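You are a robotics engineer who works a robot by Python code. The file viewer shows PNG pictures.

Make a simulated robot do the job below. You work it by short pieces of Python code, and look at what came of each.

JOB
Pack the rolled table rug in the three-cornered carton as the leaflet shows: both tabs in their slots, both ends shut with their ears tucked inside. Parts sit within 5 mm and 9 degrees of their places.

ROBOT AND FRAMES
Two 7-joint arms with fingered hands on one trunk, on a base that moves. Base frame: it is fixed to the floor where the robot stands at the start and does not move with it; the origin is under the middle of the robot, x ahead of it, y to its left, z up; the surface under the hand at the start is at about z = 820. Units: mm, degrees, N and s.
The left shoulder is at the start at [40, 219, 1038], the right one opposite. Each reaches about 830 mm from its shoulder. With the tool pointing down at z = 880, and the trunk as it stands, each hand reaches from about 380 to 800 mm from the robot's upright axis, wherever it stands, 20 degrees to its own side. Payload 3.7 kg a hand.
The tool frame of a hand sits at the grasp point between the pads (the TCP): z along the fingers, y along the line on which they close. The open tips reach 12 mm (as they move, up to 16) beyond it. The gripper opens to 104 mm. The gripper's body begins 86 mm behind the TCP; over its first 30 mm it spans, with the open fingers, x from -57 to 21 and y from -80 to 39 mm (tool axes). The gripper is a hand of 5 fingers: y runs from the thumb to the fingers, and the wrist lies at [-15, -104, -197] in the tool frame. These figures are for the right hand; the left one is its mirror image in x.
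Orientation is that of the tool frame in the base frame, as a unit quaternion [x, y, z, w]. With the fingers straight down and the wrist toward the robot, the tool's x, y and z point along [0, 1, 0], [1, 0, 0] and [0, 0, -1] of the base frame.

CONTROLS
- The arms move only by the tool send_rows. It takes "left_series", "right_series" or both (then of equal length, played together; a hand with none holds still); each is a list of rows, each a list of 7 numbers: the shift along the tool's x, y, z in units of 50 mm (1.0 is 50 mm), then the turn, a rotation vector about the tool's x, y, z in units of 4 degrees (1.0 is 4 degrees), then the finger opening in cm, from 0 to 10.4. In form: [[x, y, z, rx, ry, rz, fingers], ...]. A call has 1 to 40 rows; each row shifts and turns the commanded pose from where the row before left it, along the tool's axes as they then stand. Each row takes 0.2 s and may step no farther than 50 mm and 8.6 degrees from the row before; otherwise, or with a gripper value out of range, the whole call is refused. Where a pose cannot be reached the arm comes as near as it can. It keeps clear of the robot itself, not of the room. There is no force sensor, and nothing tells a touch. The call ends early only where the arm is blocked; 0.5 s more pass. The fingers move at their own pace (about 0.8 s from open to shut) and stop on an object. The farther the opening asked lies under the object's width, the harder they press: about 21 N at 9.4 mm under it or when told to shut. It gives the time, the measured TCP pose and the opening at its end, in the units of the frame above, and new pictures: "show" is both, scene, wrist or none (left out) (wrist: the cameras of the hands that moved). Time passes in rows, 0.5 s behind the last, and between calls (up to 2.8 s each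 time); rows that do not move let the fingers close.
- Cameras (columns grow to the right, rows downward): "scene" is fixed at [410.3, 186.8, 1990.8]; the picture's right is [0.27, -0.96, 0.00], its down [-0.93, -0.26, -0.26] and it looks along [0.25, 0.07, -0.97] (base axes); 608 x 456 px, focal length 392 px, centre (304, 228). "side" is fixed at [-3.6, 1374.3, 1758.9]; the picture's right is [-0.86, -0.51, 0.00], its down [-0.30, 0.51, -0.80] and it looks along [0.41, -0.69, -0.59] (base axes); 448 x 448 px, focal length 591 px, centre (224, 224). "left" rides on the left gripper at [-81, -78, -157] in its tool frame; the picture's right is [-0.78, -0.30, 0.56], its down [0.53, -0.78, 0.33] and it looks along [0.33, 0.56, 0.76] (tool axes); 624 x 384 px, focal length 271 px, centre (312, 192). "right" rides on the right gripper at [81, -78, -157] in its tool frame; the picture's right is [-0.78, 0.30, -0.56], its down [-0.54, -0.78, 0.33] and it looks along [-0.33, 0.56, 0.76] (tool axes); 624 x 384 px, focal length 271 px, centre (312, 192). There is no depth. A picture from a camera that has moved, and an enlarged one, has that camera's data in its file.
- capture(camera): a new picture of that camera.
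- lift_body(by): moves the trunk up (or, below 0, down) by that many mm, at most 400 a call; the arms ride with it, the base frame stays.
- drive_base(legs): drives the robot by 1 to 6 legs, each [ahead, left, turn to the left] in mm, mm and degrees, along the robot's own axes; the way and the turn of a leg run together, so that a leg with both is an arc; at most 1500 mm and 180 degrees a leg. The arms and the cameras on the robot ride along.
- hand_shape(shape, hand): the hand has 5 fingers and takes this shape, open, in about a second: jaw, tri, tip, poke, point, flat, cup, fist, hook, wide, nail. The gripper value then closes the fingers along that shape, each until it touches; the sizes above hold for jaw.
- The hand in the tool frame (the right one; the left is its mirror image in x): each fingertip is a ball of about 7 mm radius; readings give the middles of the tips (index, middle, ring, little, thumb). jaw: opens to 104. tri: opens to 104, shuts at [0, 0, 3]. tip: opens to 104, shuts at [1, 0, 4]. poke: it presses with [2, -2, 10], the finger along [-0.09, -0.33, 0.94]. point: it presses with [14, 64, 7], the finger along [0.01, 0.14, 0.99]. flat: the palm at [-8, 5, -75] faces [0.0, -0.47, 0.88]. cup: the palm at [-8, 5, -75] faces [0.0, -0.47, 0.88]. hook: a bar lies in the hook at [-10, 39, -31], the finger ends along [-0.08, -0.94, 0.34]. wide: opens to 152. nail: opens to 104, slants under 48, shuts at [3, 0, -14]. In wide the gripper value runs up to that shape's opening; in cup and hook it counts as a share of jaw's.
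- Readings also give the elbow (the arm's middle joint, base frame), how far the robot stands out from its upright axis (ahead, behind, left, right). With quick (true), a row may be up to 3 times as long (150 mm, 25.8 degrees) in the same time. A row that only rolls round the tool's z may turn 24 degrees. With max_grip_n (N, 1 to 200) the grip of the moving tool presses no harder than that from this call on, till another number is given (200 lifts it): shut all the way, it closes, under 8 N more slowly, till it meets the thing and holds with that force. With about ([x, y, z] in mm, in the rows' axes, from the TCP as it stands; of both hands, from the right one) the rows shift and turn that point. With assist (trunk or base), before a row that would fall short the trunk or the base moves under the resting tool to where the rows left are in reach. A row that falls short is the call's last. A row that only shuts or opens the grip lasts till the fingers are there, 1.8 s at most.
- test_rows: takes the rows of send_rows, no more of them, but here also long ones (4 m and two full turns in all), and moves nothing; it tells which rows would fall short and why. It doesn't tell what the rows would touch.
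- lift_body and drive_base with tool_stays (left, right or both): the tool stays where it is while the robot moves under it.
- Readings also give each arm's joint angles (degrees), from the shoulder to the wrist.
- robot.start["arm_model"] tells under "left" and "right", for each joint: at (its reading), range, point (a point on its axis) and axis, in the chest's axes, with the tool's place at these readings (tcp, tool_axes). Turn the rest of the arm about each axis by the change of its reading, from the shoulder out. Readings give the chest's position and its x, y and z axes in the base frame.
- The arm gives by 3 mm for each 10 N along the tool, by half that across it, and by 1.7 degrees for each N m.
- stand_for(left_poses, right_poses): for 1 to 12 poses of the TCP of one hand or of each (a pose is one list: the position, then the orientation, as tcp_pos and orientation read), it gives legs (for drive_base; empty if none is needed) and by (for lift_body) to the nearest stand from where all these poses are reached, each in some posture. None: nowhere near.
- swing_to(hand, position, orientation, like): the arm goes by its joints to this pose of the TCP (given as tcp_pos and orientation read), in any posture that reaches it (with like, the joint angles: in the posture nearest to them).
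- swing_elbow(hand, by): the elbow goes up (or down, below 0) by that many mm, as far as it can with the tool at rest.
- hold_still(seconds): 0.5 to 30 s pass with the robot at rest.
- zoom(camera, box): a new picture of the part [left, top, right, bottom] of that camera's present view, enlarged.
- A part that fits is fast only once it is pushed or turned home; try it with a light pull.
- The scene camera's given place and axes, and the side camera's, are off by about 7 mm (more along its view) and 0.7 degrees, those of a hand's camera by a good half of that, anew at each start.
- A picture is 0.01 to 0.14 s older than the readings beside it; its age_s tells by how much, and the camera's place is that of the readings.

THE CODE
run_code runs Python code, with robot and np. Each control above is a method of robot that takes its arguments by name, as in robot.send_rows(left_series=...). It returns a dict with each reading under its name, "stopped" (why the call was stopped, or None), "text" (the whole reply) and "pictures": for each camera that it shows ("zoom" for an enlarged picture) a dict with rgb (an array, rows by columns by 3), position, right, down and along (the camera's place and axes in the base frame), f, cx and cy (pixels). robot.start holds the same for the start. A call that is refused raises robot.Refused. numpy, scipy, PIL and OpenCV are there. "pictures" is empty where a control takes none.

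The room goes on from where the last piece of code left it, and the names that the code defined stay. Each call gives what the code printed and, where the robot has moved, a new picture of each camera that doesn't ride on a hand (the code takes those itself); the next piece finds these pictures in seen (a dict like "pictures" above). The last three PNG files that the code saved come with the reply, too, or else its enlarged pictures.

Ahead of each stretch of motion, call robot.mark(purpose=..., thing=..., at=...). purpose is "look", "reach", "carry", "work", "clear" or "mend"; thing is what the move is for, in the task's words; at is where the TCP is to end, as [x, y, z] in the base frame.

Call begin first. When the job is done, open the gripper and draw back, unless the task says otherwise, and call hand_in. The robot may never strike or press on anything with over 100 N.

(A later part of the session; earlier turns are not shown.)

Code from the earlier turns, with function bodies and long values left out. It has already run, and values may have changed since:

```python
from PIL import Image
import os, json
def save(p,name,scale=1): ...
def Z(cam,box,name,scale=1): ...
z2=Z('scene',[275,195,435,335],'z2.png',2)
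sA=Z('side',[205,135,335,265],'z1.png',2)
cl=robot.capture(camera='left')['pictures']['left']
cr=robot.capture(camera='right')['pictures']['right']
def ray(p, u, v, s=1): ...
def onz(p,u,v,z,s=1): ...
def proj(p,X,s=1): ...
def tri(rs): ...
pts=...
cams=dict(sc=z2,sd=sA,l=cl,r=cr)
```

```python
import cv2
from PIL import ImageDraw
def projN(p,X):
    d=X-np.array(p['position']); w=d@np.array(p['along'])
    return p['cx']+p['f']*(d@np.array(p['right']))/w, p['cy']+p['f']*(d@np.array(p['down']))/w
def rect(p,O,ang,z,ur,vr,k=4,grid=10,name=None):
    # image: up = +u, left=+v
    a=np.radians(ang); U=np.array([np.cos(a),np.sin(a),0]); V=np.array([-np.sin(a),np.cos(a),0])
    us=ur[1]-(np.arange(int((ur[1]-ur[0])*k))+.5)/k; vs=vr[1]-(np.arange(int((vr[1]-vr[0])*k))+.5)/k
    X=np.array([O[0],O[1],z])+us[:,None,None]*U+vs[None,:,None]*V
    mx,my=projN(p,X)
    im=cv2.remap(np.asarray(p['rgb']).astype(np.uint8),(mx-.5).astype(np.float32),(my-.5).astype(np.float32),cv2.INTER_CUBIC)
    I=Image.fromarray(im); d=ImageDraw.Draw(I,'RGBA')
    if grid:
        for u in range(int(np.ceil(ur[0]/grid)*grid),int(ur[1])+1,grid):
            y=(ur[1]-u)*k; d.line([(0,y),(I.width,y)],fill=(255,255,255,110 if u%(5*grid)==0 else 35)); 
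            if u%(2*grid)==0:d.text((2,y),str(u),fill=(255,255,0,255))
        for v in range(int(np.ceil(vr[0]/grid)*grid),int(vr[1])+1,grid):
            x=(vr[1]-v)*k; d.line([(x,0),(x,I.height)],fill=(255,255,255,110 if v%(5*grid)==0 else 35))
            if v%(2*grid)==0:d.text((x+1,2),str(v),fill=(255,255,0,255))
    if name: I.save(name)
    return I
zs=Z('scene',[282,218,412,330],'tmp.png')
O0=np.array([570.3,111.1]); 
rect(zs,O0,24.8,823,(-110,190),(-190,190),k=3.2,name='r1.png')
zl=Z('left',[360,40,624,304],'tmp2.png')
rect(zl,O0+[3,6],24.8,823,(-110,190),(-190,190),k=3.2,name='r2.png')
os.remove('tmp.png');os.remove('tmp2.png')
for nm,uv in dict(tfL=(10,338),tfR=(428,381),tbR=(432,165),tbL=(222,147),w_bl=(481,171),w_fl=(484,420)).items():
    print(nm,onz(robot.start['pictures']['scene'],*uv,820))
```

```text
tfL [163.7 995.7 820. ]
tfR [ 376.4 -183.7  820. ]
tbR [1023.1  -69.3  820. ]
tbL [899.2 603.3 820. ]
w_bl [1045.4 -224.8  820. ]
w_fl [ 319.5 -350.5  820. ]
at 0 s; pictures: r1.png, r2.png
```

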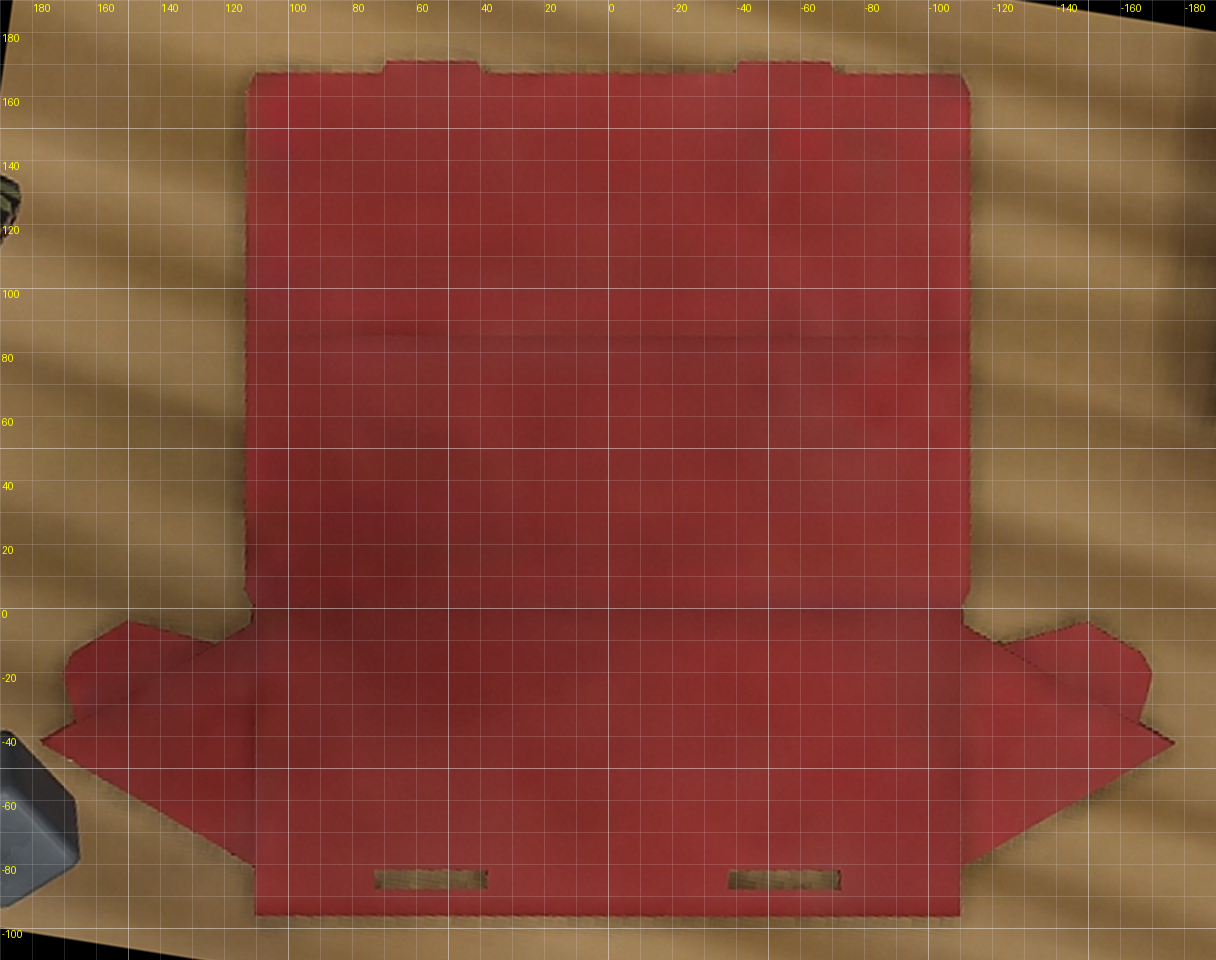

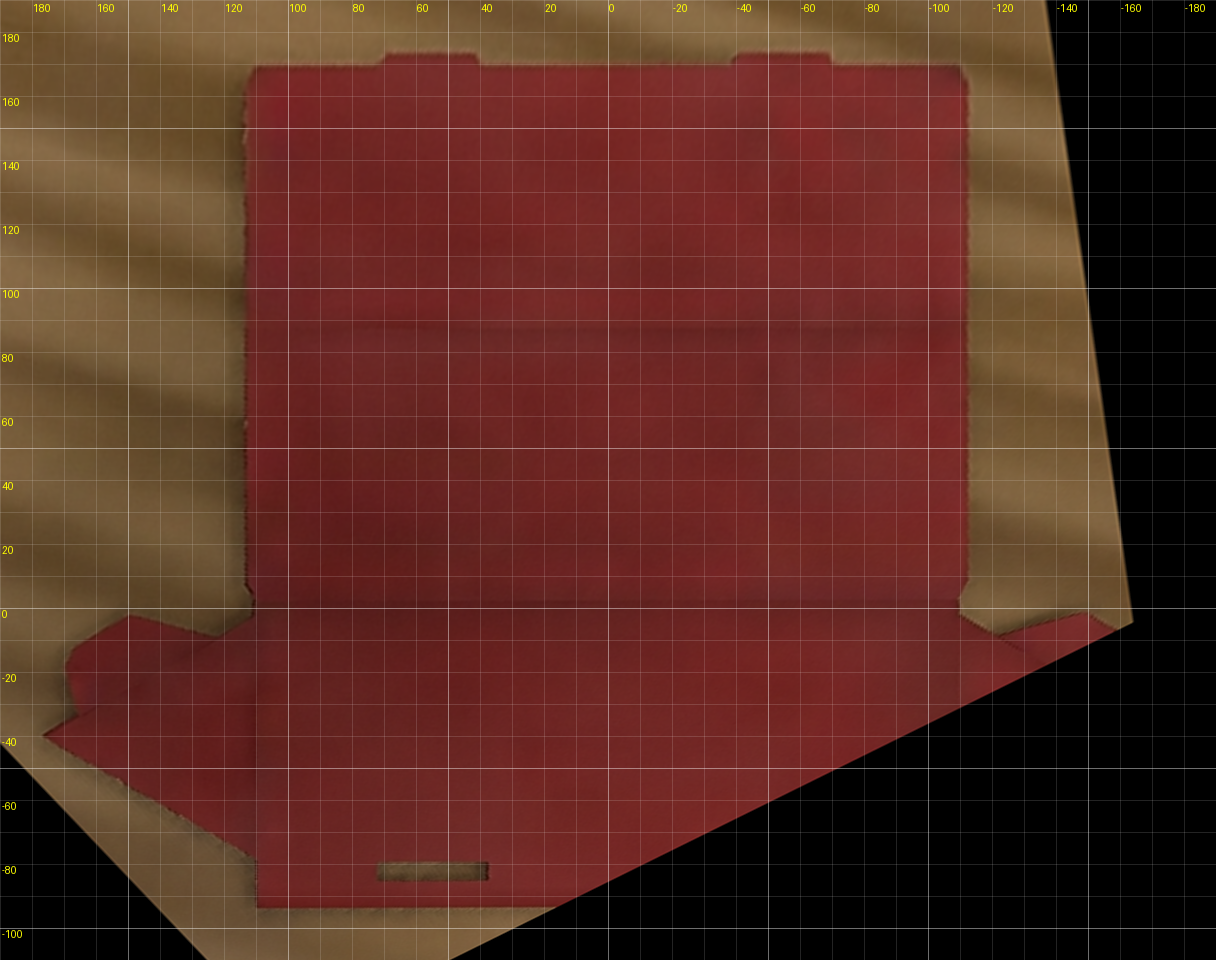

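```python
rs=Z('scene',[370,195,450,268],'z1.png',2)
rr=Z('right',[170,10,320,110],'z2.png',2)
rd=Z('side',[205,130,280,185],'z3.png',2)
print(robot.start['text'][:300])
import inspect
for m in ['send_rows','test_rows','hand_shape','mark','swing_to','stand_for','lift_body','drive_base']:
    try: print(m,inspect.signature(getattr(robot,m)))
    except Exception as e: print(m,e)
```

```text
t: 0.0
left_tcp_pos: [513.3, 315.8, 1046.7]
left_orientation: [0.707, 0.707, -0.001, -0.001]
left_width: 103.6
left_shape: jaw
left_fingertips: [[-6.3, 58.1, 3.1], [11.6, 58.9, 3.8], [28.7, 60.0, -0.8], [42.2, 57.5, -19.5], [0.6, -59.1, 2.4]]
left_joint angles: [78.1, 44.7, -27.1, 96.6, 57.4, -113.7
send_rows (**given)
test_rows (**given)
hand_shape (**given)
mark (**given)
swing_to (**given)
stand_for (**given)
lift_body (**given)
drive_base (**given)
at 0 s; pictures: z1.png, z2.png, z3.png
```

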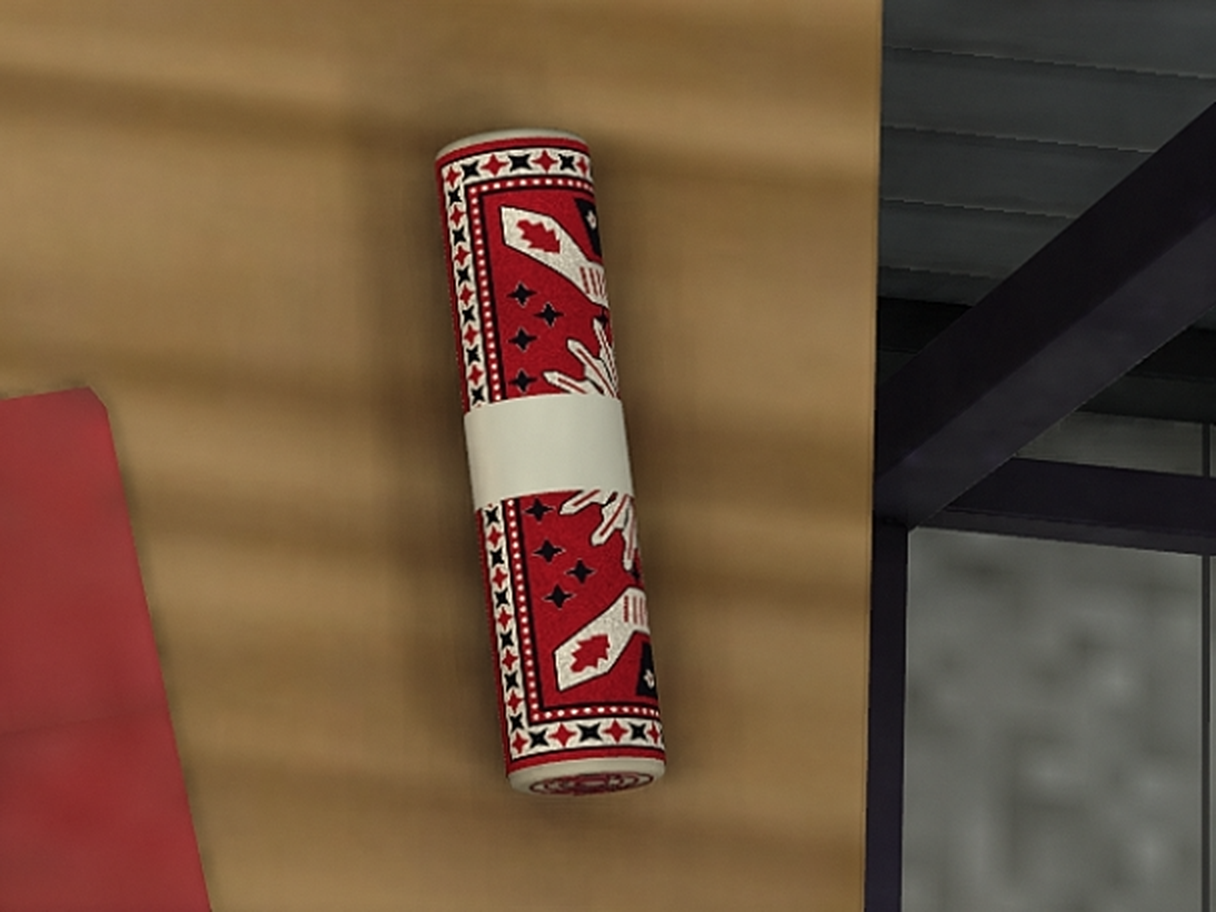

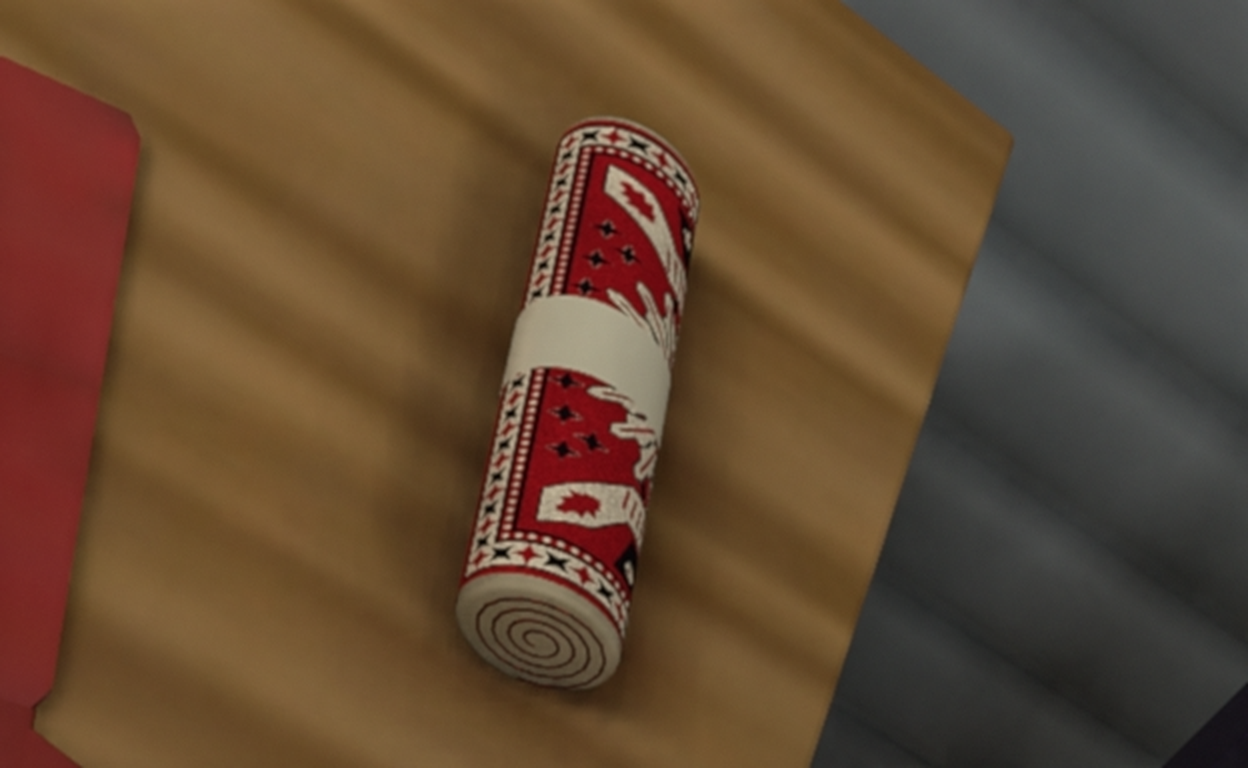

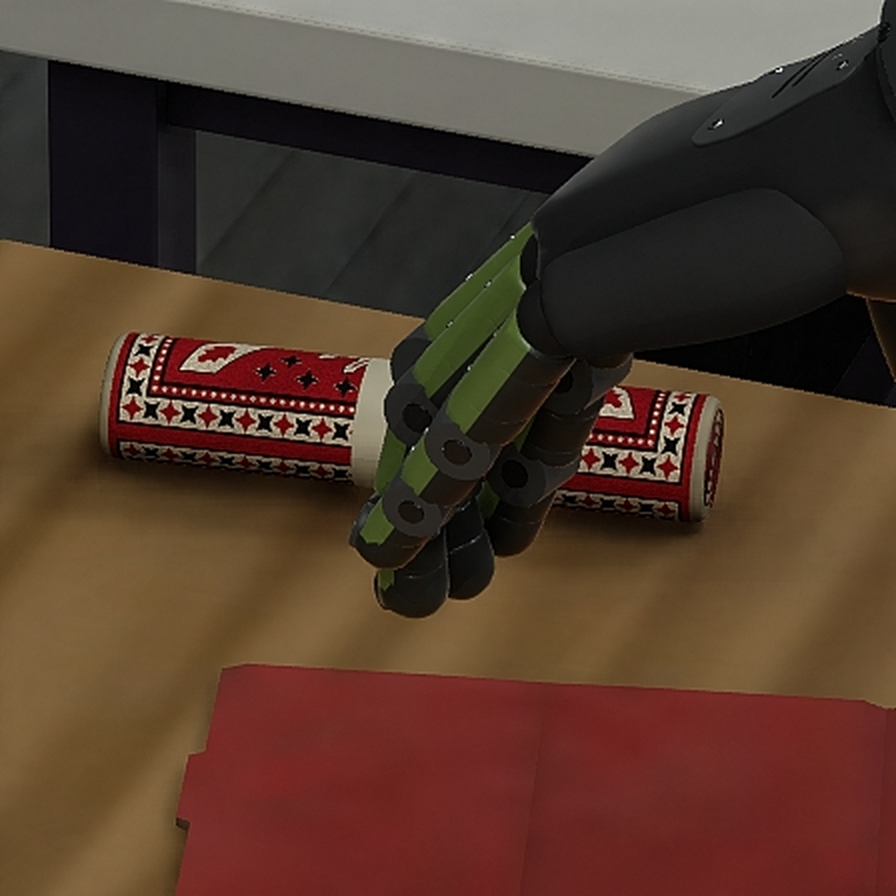

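```python
from scipy.spatial.transform import Rotation as Rot
from scipy.optimize import least_squares
from scipy.ndimage import map_coordinates, gaussian_filter
# half outline (u,v), v>0
half=[(-96,0),(-96,110.4),(-80.3,110.4),(-41.7,177.2),(-35.6,166.6),(-20.5,169.8),(-14,167.2),(-4.1,150),(-10.7,122),(-4.6,110.8),(0,110.6),(6,113),(161.3,113),(167.3,110.2),(167.3,70.8),(171,69),(171,41),(167.3,39.2),(167.3,0)]
outl=half+[(u,-v) for u,v in half[::-1][1:]]
slots=[[(-81.7,37.6),(-81.7,72.8),(-87.7,72.8),(-87.7,37.6),(-81.7,37.6)],[(-81.7,-37.6),(-87.7,-37.6),(-87.7,-72.8),(-81.7,-72.8),(-81.7,-37.6)]]
def C2W(c,P):
    # c=(x,y,ang,ztable); P (...,3) in (u,v,h above table)
    a=np.radians(c[2]); M=np.array([[np.cos(a),-np.sin(a),0],[np.sin(a),np.cos(a),0],[0,0,1]])
    return np.asarray(P,float)@M.T+np.array([c[0],c[1],c[3]])
def W2C(c,X):
    a=np.radians(c[2]); M=np.array([[np.cos(a),-np.sin(a),0],[np.sin(a),np.cos(a),0],[0,0,1]])
    return (np.asarray(X,float)-np.array([c[0],c[1],c[3]]))@M
TH=3.0
def corr(p,e):
    # e: 3 shift in camera axes (mm), 3 rot in camera axes (deg)
    M=np.array([p['right'],p['down'],p['along']],float).T
    M2=M@Rot.from_rotvec(np.radians(e[3:])).as_matrix()
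    q=dict(p); q['position']=np.array(p['position'])+M@e[:3]; q['right'],q['down'],q['along']=M2.T
    return q
def redness(p):
    im=np.asarray(p['rgb']).astype(float)+4
    return gaussian_filter((im[...,0]-im[...,1])/(im[...,0]+im[...,1]),0.7)
def edge_obs(p,c,polys,srch=3.0,step=5,minlen=9,h=TH):
    Rm=redness(p); H,W=Rm.shape; out=[]
    im=np.asarray(p['rgb']).astype(float)
    for poly in polys:
        for A,B in zip(poly[:-1],poly[1:]):
            A=np.array(A,float);B=np.array(B,float);L=np.linalg.norm(B-A)
            if L<minlen: continue
            t=(B-A)/L; n=np.array([-t[1],t[0]])
            for s in np.arange(3,L-2.9,step):
                P=A+t*s; ss=np.arange(-srch,srch+.01,.1)
                X=C2W(c,np.c_[P+ss[:,None]*n,np.full(len(ss),h)])
                x,y=projN(p,X)
                if x.min()<2 or y.min()<2 or x.max()>W-2 or y.max()>H-2: continue
                r=map_coordinates(Rm,[y-.5,x-.5],order=1)
                a,b=r[:5].mean(),r[-5:].mean()
                hi,lo=max(a,b),min(a,b)
                if hi<.38 or lo>.25 or lo<.08: continue
                m=(hi+lo)/2; idx=np.where(np.diff(np.sign(r-m))!=0)[0]
                if len(idx)!=1: continue
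                i=idx[0]; f=(m-r[i])/(r[i+1]-r[i])
                out.append((P,n,x[i]+f*(x[i+1]-x[i]),y[i]+f*(y[i+1]-y[i])))
    return out
def backz(p,x,y,z):
    d=np.array(p['along'])+np.outer((x-p['cx'])/p['f'],p['right'])+np.outer((y-p['cy'])/p['f'],p['down'])
    return np.array(p['position'])+d*((z-p['position'][2])/d[:,2])[:,None]
def edge_res(p,c,ob,h=TH):
    P=np.array([o[0] for o in ob]);n=np.array([o[1] for o in ob]);x=np.array([o[2] for o in ob]);y=np.array([o[3] for o in ob])
    Q=W2C(c,backz(p,x,y,c[3]+h))[:,:2]
    return ((Q-P)*n).sum(1)
def fit_one(p,c,polys,its=(6,3,2)):
    c=np.array(c,float)
    for s in its:
        ob=edge_obs(p,c,polys,srch=s)
        r=least_squares(lambda x:edge_res(p,[*x,c[3]],ob),c[:3],loss='soft_l1',f_scale=.4); c[:3]=r.x
    return c,ob,np.std(r.fun)
zr=robot.zoom(camera='right',box=[0,0,260,160])['pictures']['zoom']
views=[('scene',zs),('side',sA),('left',zl),('right',zr)]
OBS=[]
for nm,p in views:
    c,ob,sd=fit_one(p,[572,113,24.8,820],[outl]); print(nm,np.round(c,2).tolist(),len(ob),round(sd,2)); OBS.append((nm,p,ob))
```

```text
scene [569.99, 110.97, 24.71, 820.0] 201 0.14
side [575.08, 110.35, 24.56, 820.0] 125 0.44
left [575.26, 118.24, 24.92, 820.0] 148 0.15
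right [576.75, 114.64, 25.14, 820.0] 103 0.29
at 0 s; pictures: 022_zoom.png
```

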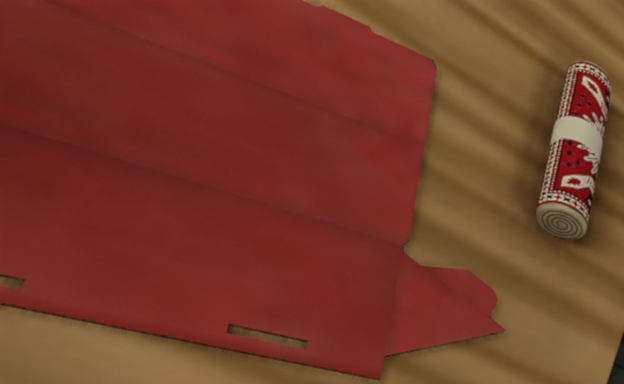

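```python
def pose(r,h):
    return np.array(r[h+'_tcp_pos'],float), Rot.from_quat(r[h+'_orientation']).as_matrix()
def tipsW(r,h):
    p,R=pose(r,h); return p+np.array(r[h+'_fingertips'])@R.T
def overlay(p,balls=(),lines=(),s=2,name=None,rad=7,pts=()):
    I=Image.fromarray(np.asarray(p['rgb']).astype(np.uint8)); I=I.resize((int(I.width*s),int(I.height*s)),Image.LANCZOS); d=ImageDraw.Draw(I)
    for X in balls:
        w=(np.array(X)-p['position'])@p['along']
        if w<10: continue
        x,y=proj(p,X,s); r=rad*p['f']/w*s; d.ellipse([x-r,y-r,x+r,y+r],outline=(0,255,255))
    for L in lines:
        L=np.array(L,float)
        if ((L-p['position'])@p['along']).min()<10: continue
        x,y=projN(p,L); d.line(list(zip(x*s,y*s)),fill=(255,255,0))
    for X in pts:
        x,y=proj(p,X,s); d.line([x-5,y,x+5,y],fill=(0,255,0)); d.line([x,y-5,x,y+5],fill=(0,255,0))
    if name: I.save(name)
    return I
S=robot.start
def boxaround(p,X,w,h=None):
    x,y=proj(p,X); h=h or w*p['rgb'].shape[0]/p['rgb'].shape[1]
    H,W=p['rgb'].shape[:2]
    x=min(max(x,w/2),W-w/2); y=min(max(y,h/2),H-h/2)
    return [int(x-w/2),int(y-h/2),int(x+w/2),int(y+h/2)]
tl=tipsW(S,'left'); tr=tipsW(S,'right')
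q1=robot.zoom(camera='side',box=boxaround(S['pictures']['side'],tl.mean(0)+[-20,0,10],80))['pictures']['zoom']
overlay(q1,tl,name='z1.png')
q2=robot.zoom(camera='left',box=[250,150,380,370])['pictures']['zoom']
overlay(q2,tl,name='z2.png')
q3=robot.zoom(camera='right',box=[250,150,380,370])['pictures']['zoom']
overlay(q3,tr,name='z3.png')
```

```text
at 0 s; pictures: z1.png, z2.png, z3.png
```

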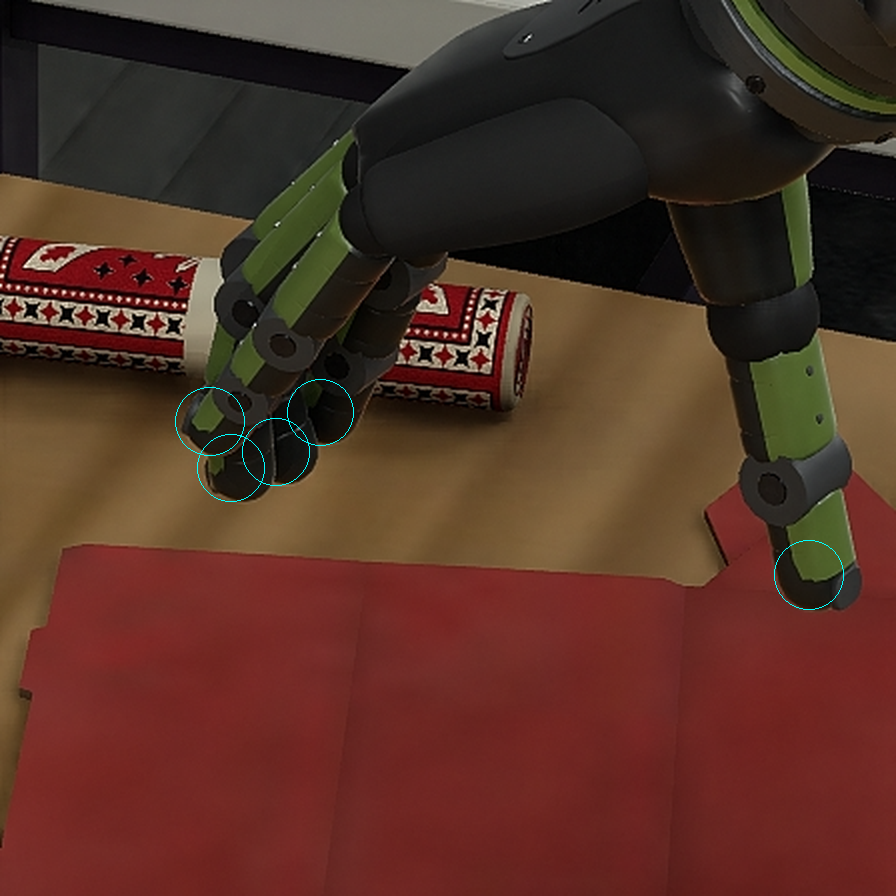

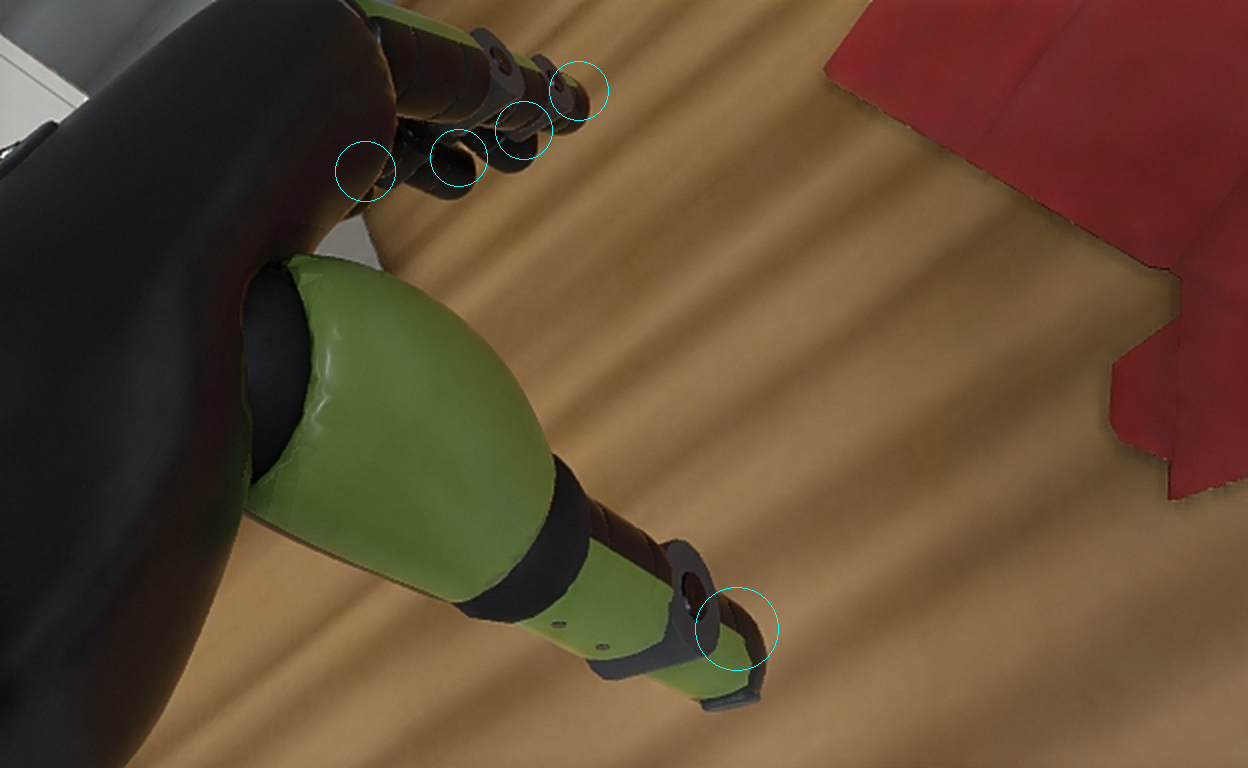

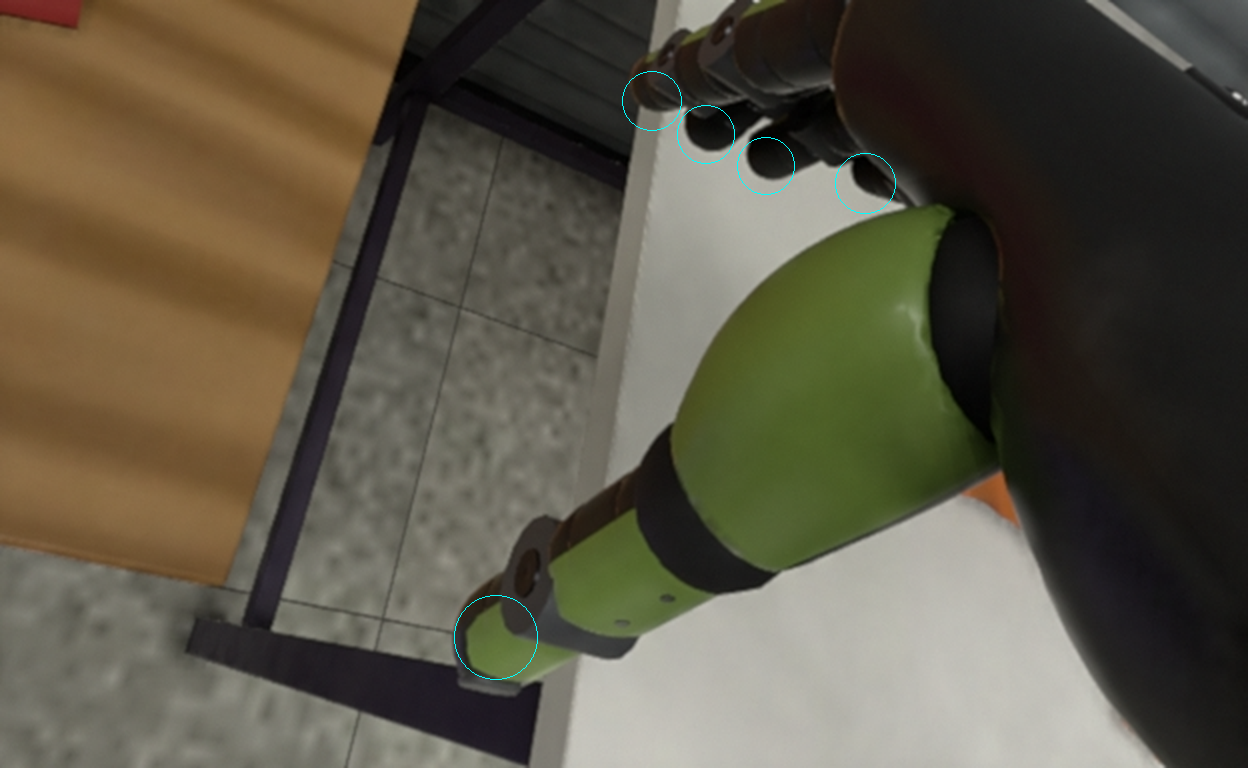

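```python
TIPOBS=[]
for i,uv in {0:(318,417),1:(284,455),2:(238,470),3:(213,426),4:(810,574)}.items(): TIPOBS.append(('side',q1,tl[i],np.array(uv)/2,1.2))
for i,uv in {0:(564,109),1:(512,147),2:(450,173),4:(728,657)}.items(): TIPOBS.append(('left',q2,tl[i],np.array(uv)/2,1.0))
for i,uv in {0:(658,84),1:(711,125),2:(773,153),4:(495,643)}.items(): TIPOBS.append(('right',q3,tr[i],np.array(uv)/2,1.0))
CAMS=['scene','side','left','right']
E={k:np.zeros(6) for k in CAMS}
def bundle(groups,c0s,z0=820,verbose=True):
    # groups: list of OBS lists, each with own carton pose
    global E
    def unpack(x):
        e={k:x[6*i:6*i+6] for i,k in enumerate(CAMS)}; z=x[24]; sc=x[25]
        cs=[np.r_[x[26+3*j:29+3*j],z] for j in range(len(groups))]
        return e,z,sc,cs
    def f(x):
        e,z,sc,cs=unpack(x); r=[]
        for k in CAMS:
            sp,sr=(4,.4) if k in('scene','side') else (2.4,.25)
            r+=list(e[k][:3]/np.array([sp,sp,sp*1.5]))+list(e[k][3:]/sr)
        r.append((z-820)/4); r.append(sc/.01)
        for g,c in zip(groups,cs):
            for nm,p,ob in g:
                ob2=[(o[0]*(1+sc),o[1],o[2],o[3]) for o in ob]
                rr_=edge_res(corr(p,e[nm]),c,ob2); r+=list(rr_/(0.4 if nm!='side' else .8)/np.sqrt(len(ob)/12))
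        for nm,p,X,uv,sg in TIPOBS:
            q=corr(p,e[nm]); w=(X-q['position'])@q['along']; r+=list((proj(q,X)-uv)*w/q['f']/sg)
        return np.array(r)
    x0=np.r_[np.concatenate([E[k] for k in CAMS]),z0,0,np.concatenate([np.array(c[:3],float) for c in c0s])]
    s=least_squares(f,x0,loss='soft_l1',f_scale=1.5); e,z,sc,cs=unpack(s.x); E=e
    cov=np.linalg.inv(s.jac.T@s.jac); sd=np.sqrt(np.diag(cov))
    if verbose:
        for k in CAMS: print(k,np.round(e[k],2).tolist())
        print('z',round(z,2),round(sd[24],2),'scale',round(sc,4),[np.round(c,2).tolist() for c in cs],np.round(sd[26:],2).tolist(),'cost',round(s.cost,1))
    return cs
cs=bundle([OBS],[[575,113,24.8]]); C=cs[0]
def cc(nm,p): return corr(p,E[nm])
# rug
near=tri([ray(cc('scene',rs),590,783,2),ray(cc('right',rr),540,640,2),ray(cc('side',rd),713,462,2)]); print(near)
p=cc('scene',rs); zc=C[3]+18.5
for uv in [(436,160),(589,147),(508,780),(665,768),(465,415),(622,402),(476,510),(634,495)]: print(uv,onz(p,*uv,zc,2))
print(onz(p,520,128,zc+17,2),onz(p,590,756,zc+17,2))
```

```text
scene [0.48, -0.74, 4.48, 0.23, -0.03, -0.04]
side [1.76, -3.36, -3.04, -0.14, -0.12, -0.05]
left [1.74, -3.95, -0.56, 0.03, 0.29, 0.12]
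right [-0.24, 2.45, 3.76, 0.05, -0.15, 0.31]
z 820.83 1.17 scale -0.0022 [[575.76, 113.0, 24.75, 820.83]] [0.82, 0.63, 0.12] cost 13.7
(array([706.6, -52.7, 836.6]), [0.3, 0.6, 0.5])
(436, 160) [848.   16.  839.3]
(589, 147) [861.5 -19.5 839.3]
(508, 780) [701.1 -33.6 839.3]
(665, 768) [714.2 -68.9 839.3]
(465, 415) [786.3  -4.6 839.3]
(622, 402) [799.9 -40.6 839.3]
(476, 510) [763.8 -12.2 839.3]
(634, 495) [777.9 -48.1 839.3]
[855.1   0.7 856.3] [707.7 -47.6 856.3]
at 0 s; pictures: none, as the robot has not moved
```

```python
AM=S['arm_model']
def fk(h,q,full=False):
    m=AM[h]; T=np.eye(4); pts=[]; axs=[]
    for i in range(7):
        a=np.array(m['axis'][i],float);a/=np.linalg.norm(a); p=np.array(m['point'][i],float)
        pts.append(T[:3,:3]@p+T[:3,3]); axs.append(T[:3,:3]@a)
        Rj=Rot.from_rotvec(a*np.radians(q[i]-m['at'][i])).as_matrix(); Tj=np.eye(4);Tj[:3,:3]=Rj;Tj[:3,3]=p-Rj@p
        T=T@Tj
    R0=Rot.from_matrix(np.array(m['tool_axes'],float).T).as_matrix()
    P=T[:3,:3]@np.array(m['tcp'])+T[:3,3]; Rr=T[:3,:3]@R0
    return (P,Rr,np.array(pts),np.array(axs)) if full else (P,Rr)
def ik(h,P,R,chest,q0=None,margin=4):
    # chest=(x,y,z,heading)
    Rc=Rot.from_euler('z',chest[3],degrees=True).as_matrix(); Pl=Rc.T@(P-np.array(chest[:3])); Rl=Rc.T@R
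    rg=np.array(AM[h]['range']); lo=rg[:,0]+margin; hi=rg[:,1]-margin
    q0=np.clip(np.array(AM[h]['at']) if q0 is None else q0,lo+.01,hi-.01)
    def f(q):
        p,r=fk(h,q); return np.r_[p-Pl,Rot.from_matrix(r@Rl.T).as_rotvec()*200,(q-q0)*.005]
    s=least_squares(f,q0,bounds=(lo,hi),max_nfev=60); return s.x,float(np.linalg.norm(s.fun[:6]))
def ori(yaw,pitch=0,roll=0):
    # yaw: direction of tool y (deg, base); pitch>0: fingers lower than thumb (z tips to the thumb side); roll: turn about tool y
    a=np.radians(yaw); y=np.array([np.cos(a),np.sin(a),0]); z=np.array([0,0,-1.]); x=np.cross(y,z)
    return np.c_[x,y,z]@Rot.from_euler('x',pitch,degrees=True).as_matrix()@Rot.from_euler('y',roll,degrees=True).as_matrix()
print(ori(0,30))
sc0=cc('scene',S['pictures']['scene']); crr=cc('right',cr); sd0=cc('side',S['pictures']['side'])
print('foot front',onz(crr,383,665,20,2),onz(crr,575,715,20,2),'leg',onz(crr,425,660,40,2))
print('base front',tri([ray(sc0,325,378),ray(crr,100,665,2)]))
print('table corner',onz(crr,402,634,821,2),onz(sc0,428,381,821))
a=Z('scene',[230,340,470,456],'z1.png',2)
b=Z('side',[290,200,448,448],'z2.png',2)
RUG=np.array([781.9,-26.3,839.6]); RA=18.6
for ch in [(0,0,1038,0),(100,-40,1038,15),(130,-60,1038,20),(130,-60,1130,20),(130,-90,1038,25)]:
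    print(ch)
    for h,yaw in (('right',RA+90),('left',RA-90)):
        for pit,rol in ((0,0),(0,20),(0,-20)):
            q,e=ik(h,RUG,ori(yaw,pit,rol),ch); print('  ',h,pit,rol,round(e,1),q)
```

```text
[[ 0.   0.9 -0.5]
 [ 1.   0.   0. ]
 [ 0.  -0.5 -0.9]]
foot front [ 373.9 -358.    20. ] [ 416.1 -782.7   20. ] leg [ 405.4 -421.4   40. ]
base front (array([237.5,  31. , -55.5]), [0.2, 0.2])
table corner [ 378.4 -182.1  821. ] [ 383.1 -180.3  821. ]
(0, 0, 1038, 0)
   right 0 0 124.8 [  88.3   -3.9  -74.9    7.5  110.4  -69.1 -100. ]
   right 0 20 170.1 [ 88.7  -4.  -70.9   7.5 104.9 -75.9 -89.2]
   right 0 -20 81.7 [  86.8   -3.4  -72.     7.5  111.7  -62.3 -112. ]
   left 0 0 87.6 [ 85.6  -9.2 -47.8   7.5  78.7 -54.  -63.7]
   left 0 20 49.9 [ 86.8 -10.8 -80.2   7.5 103.  -43.7 -69.4]
   left 0 -20 125.0 [ 85.3  -6.5 -50.1   7.5  89.4 -60.3 -56. ]
(100, -40, 1038, 15)
   right 0 0 24.0 [ 89.4   7.8 -82.8   7.5 119.5 -87.7 -93.7]
   right 0 20 69.8 [ 88.7   7.6 -75.9   7.5 112.4 -94.2 -83. ]
   right 0 -20 0.0 [ 75.7  22.1 -50.9  44.6  89.7 -78.2 -86.1]
   left 0 0 53.8 [ 88.7 -19.  -89.7  10.2 121.6 -59.1 -64.5]
   left 0 20 14.7 [ 88.5 -19.  -89.8  15.6 111.5 -50.1 -66.7]
   left 0 -20 93.0 [ 85.9 -18.5 -56.8   7.5  95.7 -68.3 -57.4]
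(130, -60, 1038, 20)
   right 0 0 0.0 [ 81.2  16.7 -47.2  26.2  86.8 -94.3 -81.2]
   right 0 20 40.1 [ 88.   10.6 -72.6   7.5 110.2 -99.1 -80.5]
   right 0 -20 0.0 [ 71.7  34.9 -55.3  65.3  93.  -73.  -73.3]
   left 0 0 45.4 [ 88.9 -19.  -89.9  16.2 121.4 -60.4 -63.3]
   left 0 20 6.5 [ 88.7 -19.  -89.8  22.  110.4 -51.5 -64.7]
   left 0 -20 84.5 [ 88.1 -19.  -89.8  11.3 129.7 -68.  -58.2]
(130, -60, 1130, 20)
   right 0 0 0.0 [ 76.5  12.1 -47.4  13.7  85.7 -87.  -92.9]
   right 0 20 45.3 [ 80.2  10.4 -77.2   7.5 114.1 -91.1 -85.7]
   right 0 -20 0.0 [ 64.2  34.  -58.7  61.6  94.  -64.1 -80.6]
   left 0 0 50.8 [ 79.7 -19.  -89.9  15.9 118.1 -53.2 -67.9]
   left 0 20 12.4 [ 78.7 -19.  -89.9  21.1 107.  -43.5 -69.3]
   left 0 -20 90.4 [ 79.6 -19.  -89.9  11.4 126.1 -61.4 -63. ]
(130, -90, 1038, 25)
   right 0 0 0.0 [ 77.9  23.4 -47.6  36.5  88.8 -92.6 -74.1]
   right 0 20 32.5 [ 87.8  13.5 -72.8   7.5 111.2 -99.2 -78.7]
   right 0 -20 0.0 [ 71.4  40.  -57.4  69.7  93.7 -69.9 -68.7]
   left 0 0 57.4 [ 88.6 -19.  -90.   19.9 121.6 -58.5 -64.9]
   left 0 20 18.3 [ 88.3 -19.  -90.   25.1 111.6 -49.6 -67.3]
   left 0 -20 96.7 [ 88.  -19.  -89.9  15.3 129.6 -66.2 -59.2]
at 0 s; pictures: z1.png, z2.png
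```

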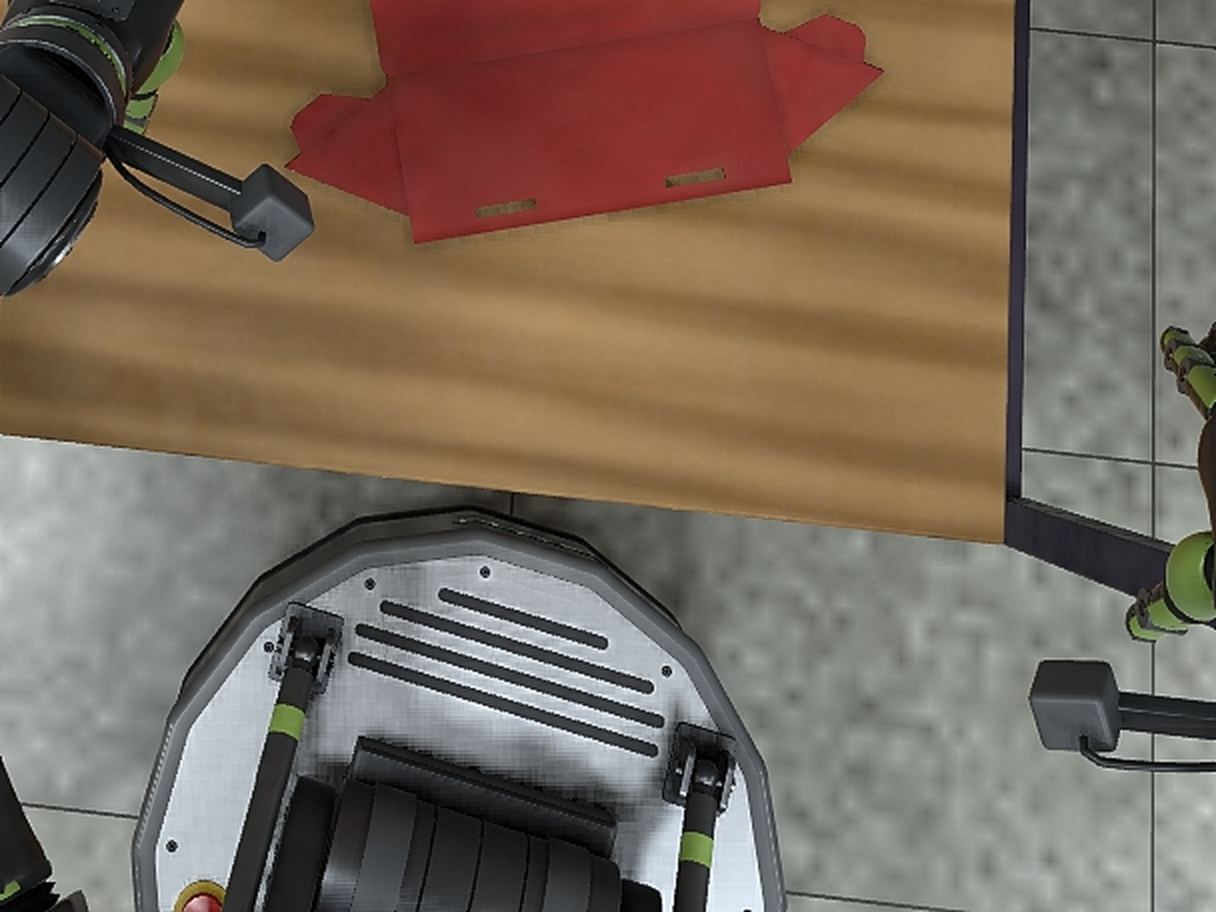

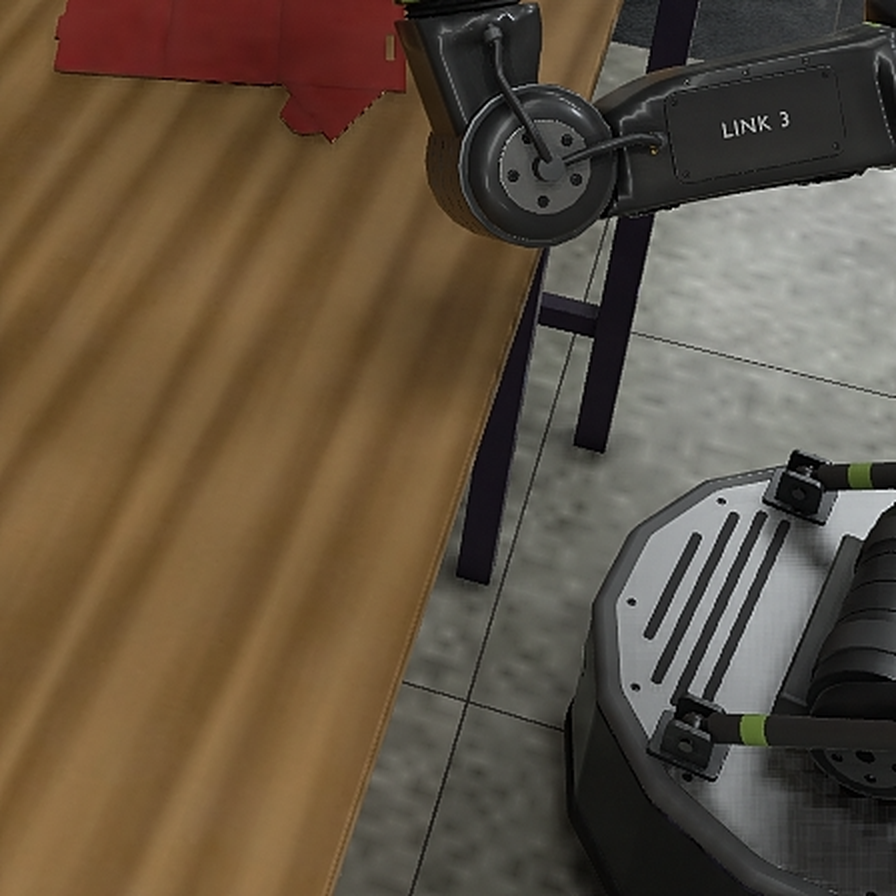

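```python
bb=cc('side',b); aa=cc('scene',a)
print('leg1',onz(bb,457,578,0,2),onz(bb,490,585,0,2),'leg2',onz(bb,574,445,0,2),onz(bb,604,452,0,2))
for s1,s2 in [((370,583),(636,686)),((485,572),(631,602)),((667,671),(721,501))]:
    print(tri([ray(aa,*s1,2),ray(bb,*s2,2)]))
for uv in [(470,505),(590,548),(680,625),(765,770),(788,900),(360,513),(255,580),(133,850)]:
    print(uv,onz(aa,*uv,60,2),onz(aa,*uv,280,2))
print(onz(bb,567,720,40,2),onz(bb,570,810,40,2))
Pq=lambda P,R: [*map(float,P),*map(float,Rot.from_matrix(R).as_quat())]
print(robot.stand_for(right_poses=[Pq(RUG,ori(RA+90)),Pq(C2W(C,[-42,0,22]),ori(C[2]))]))
```

```text
leg1 [ 435.3 -116.7   -0. ] [ 401.7 -125.9    0. ] leg2 [ 398.2 -363.7    0. ] [ 365.4 -370.9    0. ]
(array([191.5, 129. , 254.3]), [1.1, 1.1])
(array([225.8,  41.5, 252.9]), [2.0, 2.0])
(array([ 194. , -118.6,  252.4]), [2.1, 2.1])
(470, 505) [254.2  52.5  60. ] [272.3  67.8 280. ]
(590, 548) [248.5 -61.8  60. ] [267.2 -33.4 280. ]
(680, 625) [ 207.8 -155.5   60. ] [ 231.1 -116.4  280. ]
(765, 770) [ 112.7 -255.6   60. ] [ 146.9 -205.1  280. ]
(788, 900) [  17.7 -297.8   60. ] [  62.8 -242.5  280. ]
(360, 513) [220.3 147.1  60. ] [242.2 151.7 280. ]
(255, 580) [139.7 222.8  60. ] [170.8 218.7 280. ]
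(133, 850) [-100.2  262.2   60. ] [-41.7 253.6 280. ]
[264.3  25.7  40. ] [225.7 119.7  40. ]
{'stopped': None, 'text': 'legs: [[150.0, 75.0, 0.0], [0.0, 0.0, 30.0]]\nby: -100.0', 'legs': [[150.0, 75.0, 0.0], [0.0, 0.0, 30.0]], 'by': -100.0, 'pictures': {}}
at 0 s; pictures: scene, side
```

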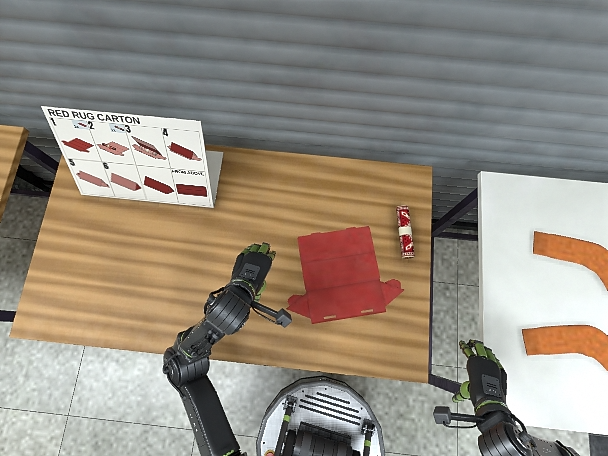

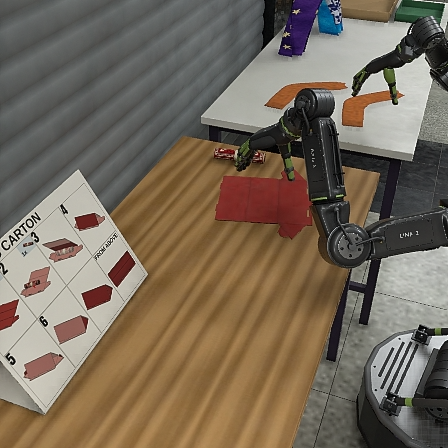

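```python
def cp(u,v,h,yaw,pit=0,rol=0,c=None):
    c=C if c is None else c
    return C2W(c,[u,v,h]), ori(c[2]+yaw,pit,rol)
tests={'Lhold-45':('left',cp(-35,125,10,-45)),'Lhold-90':('left',cp(-35,125,10,-90,-10)),
'Rrug':('right',(RUG+[-8,-3,0],ori(RA+90,0,-8))),'Rplace':('right',cp(-42,0,22,0,0,-8)),
'Rscoop':('right',cp(65,-113,5,90,-15)),'RscoopI':('right',cp(65,-113,5,-90,15)),'Rfar':('right',cp(167,-20,5,0,10)),
'Rroof':('right',cp(-42,0,50,0)),'Lroof':('left',cp(-42,40,50,0)),'Lroof2':('left',cp(-42,40,50,0,20)),
'Rear':('right',cp(-20,-150,5,-29,10)),'Lear':('left',cp(-20,150,5,29,10)),
'Rend':('right',cp(-42,-130,30,90,-20)),'Lend':('left',cp(-42,130,30,-90,-20))}
for ch in [(110,-30,1038,25),(110,-30,1130,25),(110,-30,1220,25)]:
    print(ch)
    for k,(h,(P,R)) in tests.items():
        q,e=ik(h,P,R,ch); el=fk(h,q,True)[2][3]; print('  ',k,round(e,1),q,'elbow z',round(el[2]+ch[2]))
```

```text
(110, -30, 1038, 25)
   Lhold-45 0.0 [ 51.5  29.7 -44.6 116.6  54.3 -88.1  17.6] elbow z 875
   Lhold-90 0.0 [ 46.7  24.7 -30.8  98.9  83.3 -90.4 -39.4] elbow z 851
   Rrug 0.0 [ 70.4  35.5 -42.5  53.1  89.  -90.3 -75.5] elbow z 964
   Rplace 0.0 [  78.    26.1  -77.2  119.9   45.7 -107.1   79.6] elbow z 982
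   Rscoop 0.0 [ 61.2  34.6 -41.   64.5 103.8 -88.2 -68.8] elbow z 923
   RscoopI 0.0 [  86.4   26.4  -83.3   77.2   71.  -111.   137.4] elbow z 1023
   Rfar 0.0 [ 80.9  13.7 -70.8  57.1  55.6 -78.8  41.1] elbow z 996
   Rroof 0.0 [  77.5   30.1  -70.5  122.4   49.6 -103.6   80. ] elbow z 984
   Lroof 0.0 [  73.8   10.9  -68.3  111.3   41.2 -111.    79.9] elbow z 958
   Lroof2 0.0 [  79.5   10.1  -67.5   95.3   63.4 -107.7   75.3] elbow z 989
   Rear 0.0 [  70.5   48.4  -66.1  116.1   54.5 -103.7   86.7] elbow z 971
   Lear 0.0 [  74.9   25.7  -72.4  108.4   52.8 -111.    99.6] elbow z 969
   Rend 0.0 [ 47.6  54.2 -36.5  95.1 117.2 -79.1 -60.4] elbow z 919
   Lend 0.0 [ 41.8  25.4 -23.3 100.7  89.4 -88.2 -42.3] elbow z 835
(110, -30, 1130, 25)
   Lhold-45 0.0 [ 41.5  32.  -49.9 113.2  46.  -75.4  14.1] elbow z 932
   Lhold-90 0.0 [ 37.9  25.6 -34.3  94.6  79.6 -82.  -49.8] elbow z 912
   Rrug 0.0 [ 62.3  33.9 -43.1  49.2  88.3 -82.5 -83. ] elbow z 1018
   Rplace 0.0 [ 67.9  27.  -84.5 117.2  32.7 -99.3  81.2] elbow z 1023
   Rscoop 0.0 [ 55.1  32.8 -44.8  57.8 104.  -82.1 -79.8] elbow z 986
   RscoopI 0.0 [  67.5   23.5  -68.7   74.7   50.9 -111.   132.7] elbow z 1023
   Rfar 0.0 [ 73.1  12.7 -73.8  53.6  51.8 -69.2  42.1] elbow z 1045
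   Rroof 0.0 [ 66.9  31.6 -77.9 121.4  35.9 -95.6  81.4] elbow z 1025
   Lroof 0.0 [  61.    12.5  -72.8  110.3   27.6 -104.    78.3] elbow z 984
   Lroof2 0.0 [ 72.8  12.6 -76.7  95.7  57.2 -97.2  76.8] elbow z 1043
   Rear 0.0 [ 60.4  48.4 -71.3 113.4  43.8 -93.6  88.7] elbow z 1025
   Lear 0.0 [  51.2   21.3  -60.4  105.7   28.3 -111.    87.5] elbow z 950
   Rend 0.0 [ 41.7  54.1 -44.4  90.3 117.5 -71.3 -73.1] elbow z 993
   Lend 0.0 [ 34.   28.1 -29.1  96.   88.8 -78.9 -54.4] elbow z 905
(110, -30, 1220, 25)
   Lhold-45 0.0 [ 34.   31.7 -54.4 104.9  39.6 -62.4  10.3] elbow z 997
   Lhold-90 0.0 [ 31.4  23.3 -35.8  85.1  76.7 -75.1 -61.9] elbow z 977
   Rrug 0.0 [ 58.1  28.2 -42.8  35.9  87.4 -75.8 -95.1] elbow z 1082
   Rplace 0.0 [ 58.8  26.3 -90.1 109.4  21.5 -90.1  82.9] elbow z 1069
   Rscoop 0.0 [ 52.7  27.2 -49.3  42.5 106.  -77.8 -94.2] elbow z 1056
   RscoopI 0.0 [  58.2   19.9  -67.1   66.4   42.  -101.9  130.1] elbow z 1067
   Rfar 0.0 [ 66.4   7.9 -75.9  41.8  49.4 -57.7  39.8] elbow z 1099
   Rroof 0.0 [ 57.4  31.6 -83.8 115.   23.6 -86.1  82.7] elbow z 1071
   Lroof 0.0 [ 45.6  12.1 -71.2 104.3  12.2 -95.3  72.2] elbow z 1006
   Lroof2 0.0 [ 52.3   9.2 -66.5  91.1  36.  -97.2  66. ] elbow z 1034
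   Rear 0.0 [ 51.8  45.8 -75.5 105.6  34.1 -83.2  90.4] elbow z 1079
   Lear 0.0 [  38.1   18.5  -57.4   98.1   14.8 -100.6   82.1] elbow z 987
   Rend 0.0 [ 37.7  49.9 -50.5  80.4 118.2 -66.7 -85.9] elbow z 1057
   Lend 0.0 [ 26.1  22.7 -26.5  86.2  83.5 -77.4 -68.2] elbow z 963
at 0 s; pictures: none, as the robot has not moved
```

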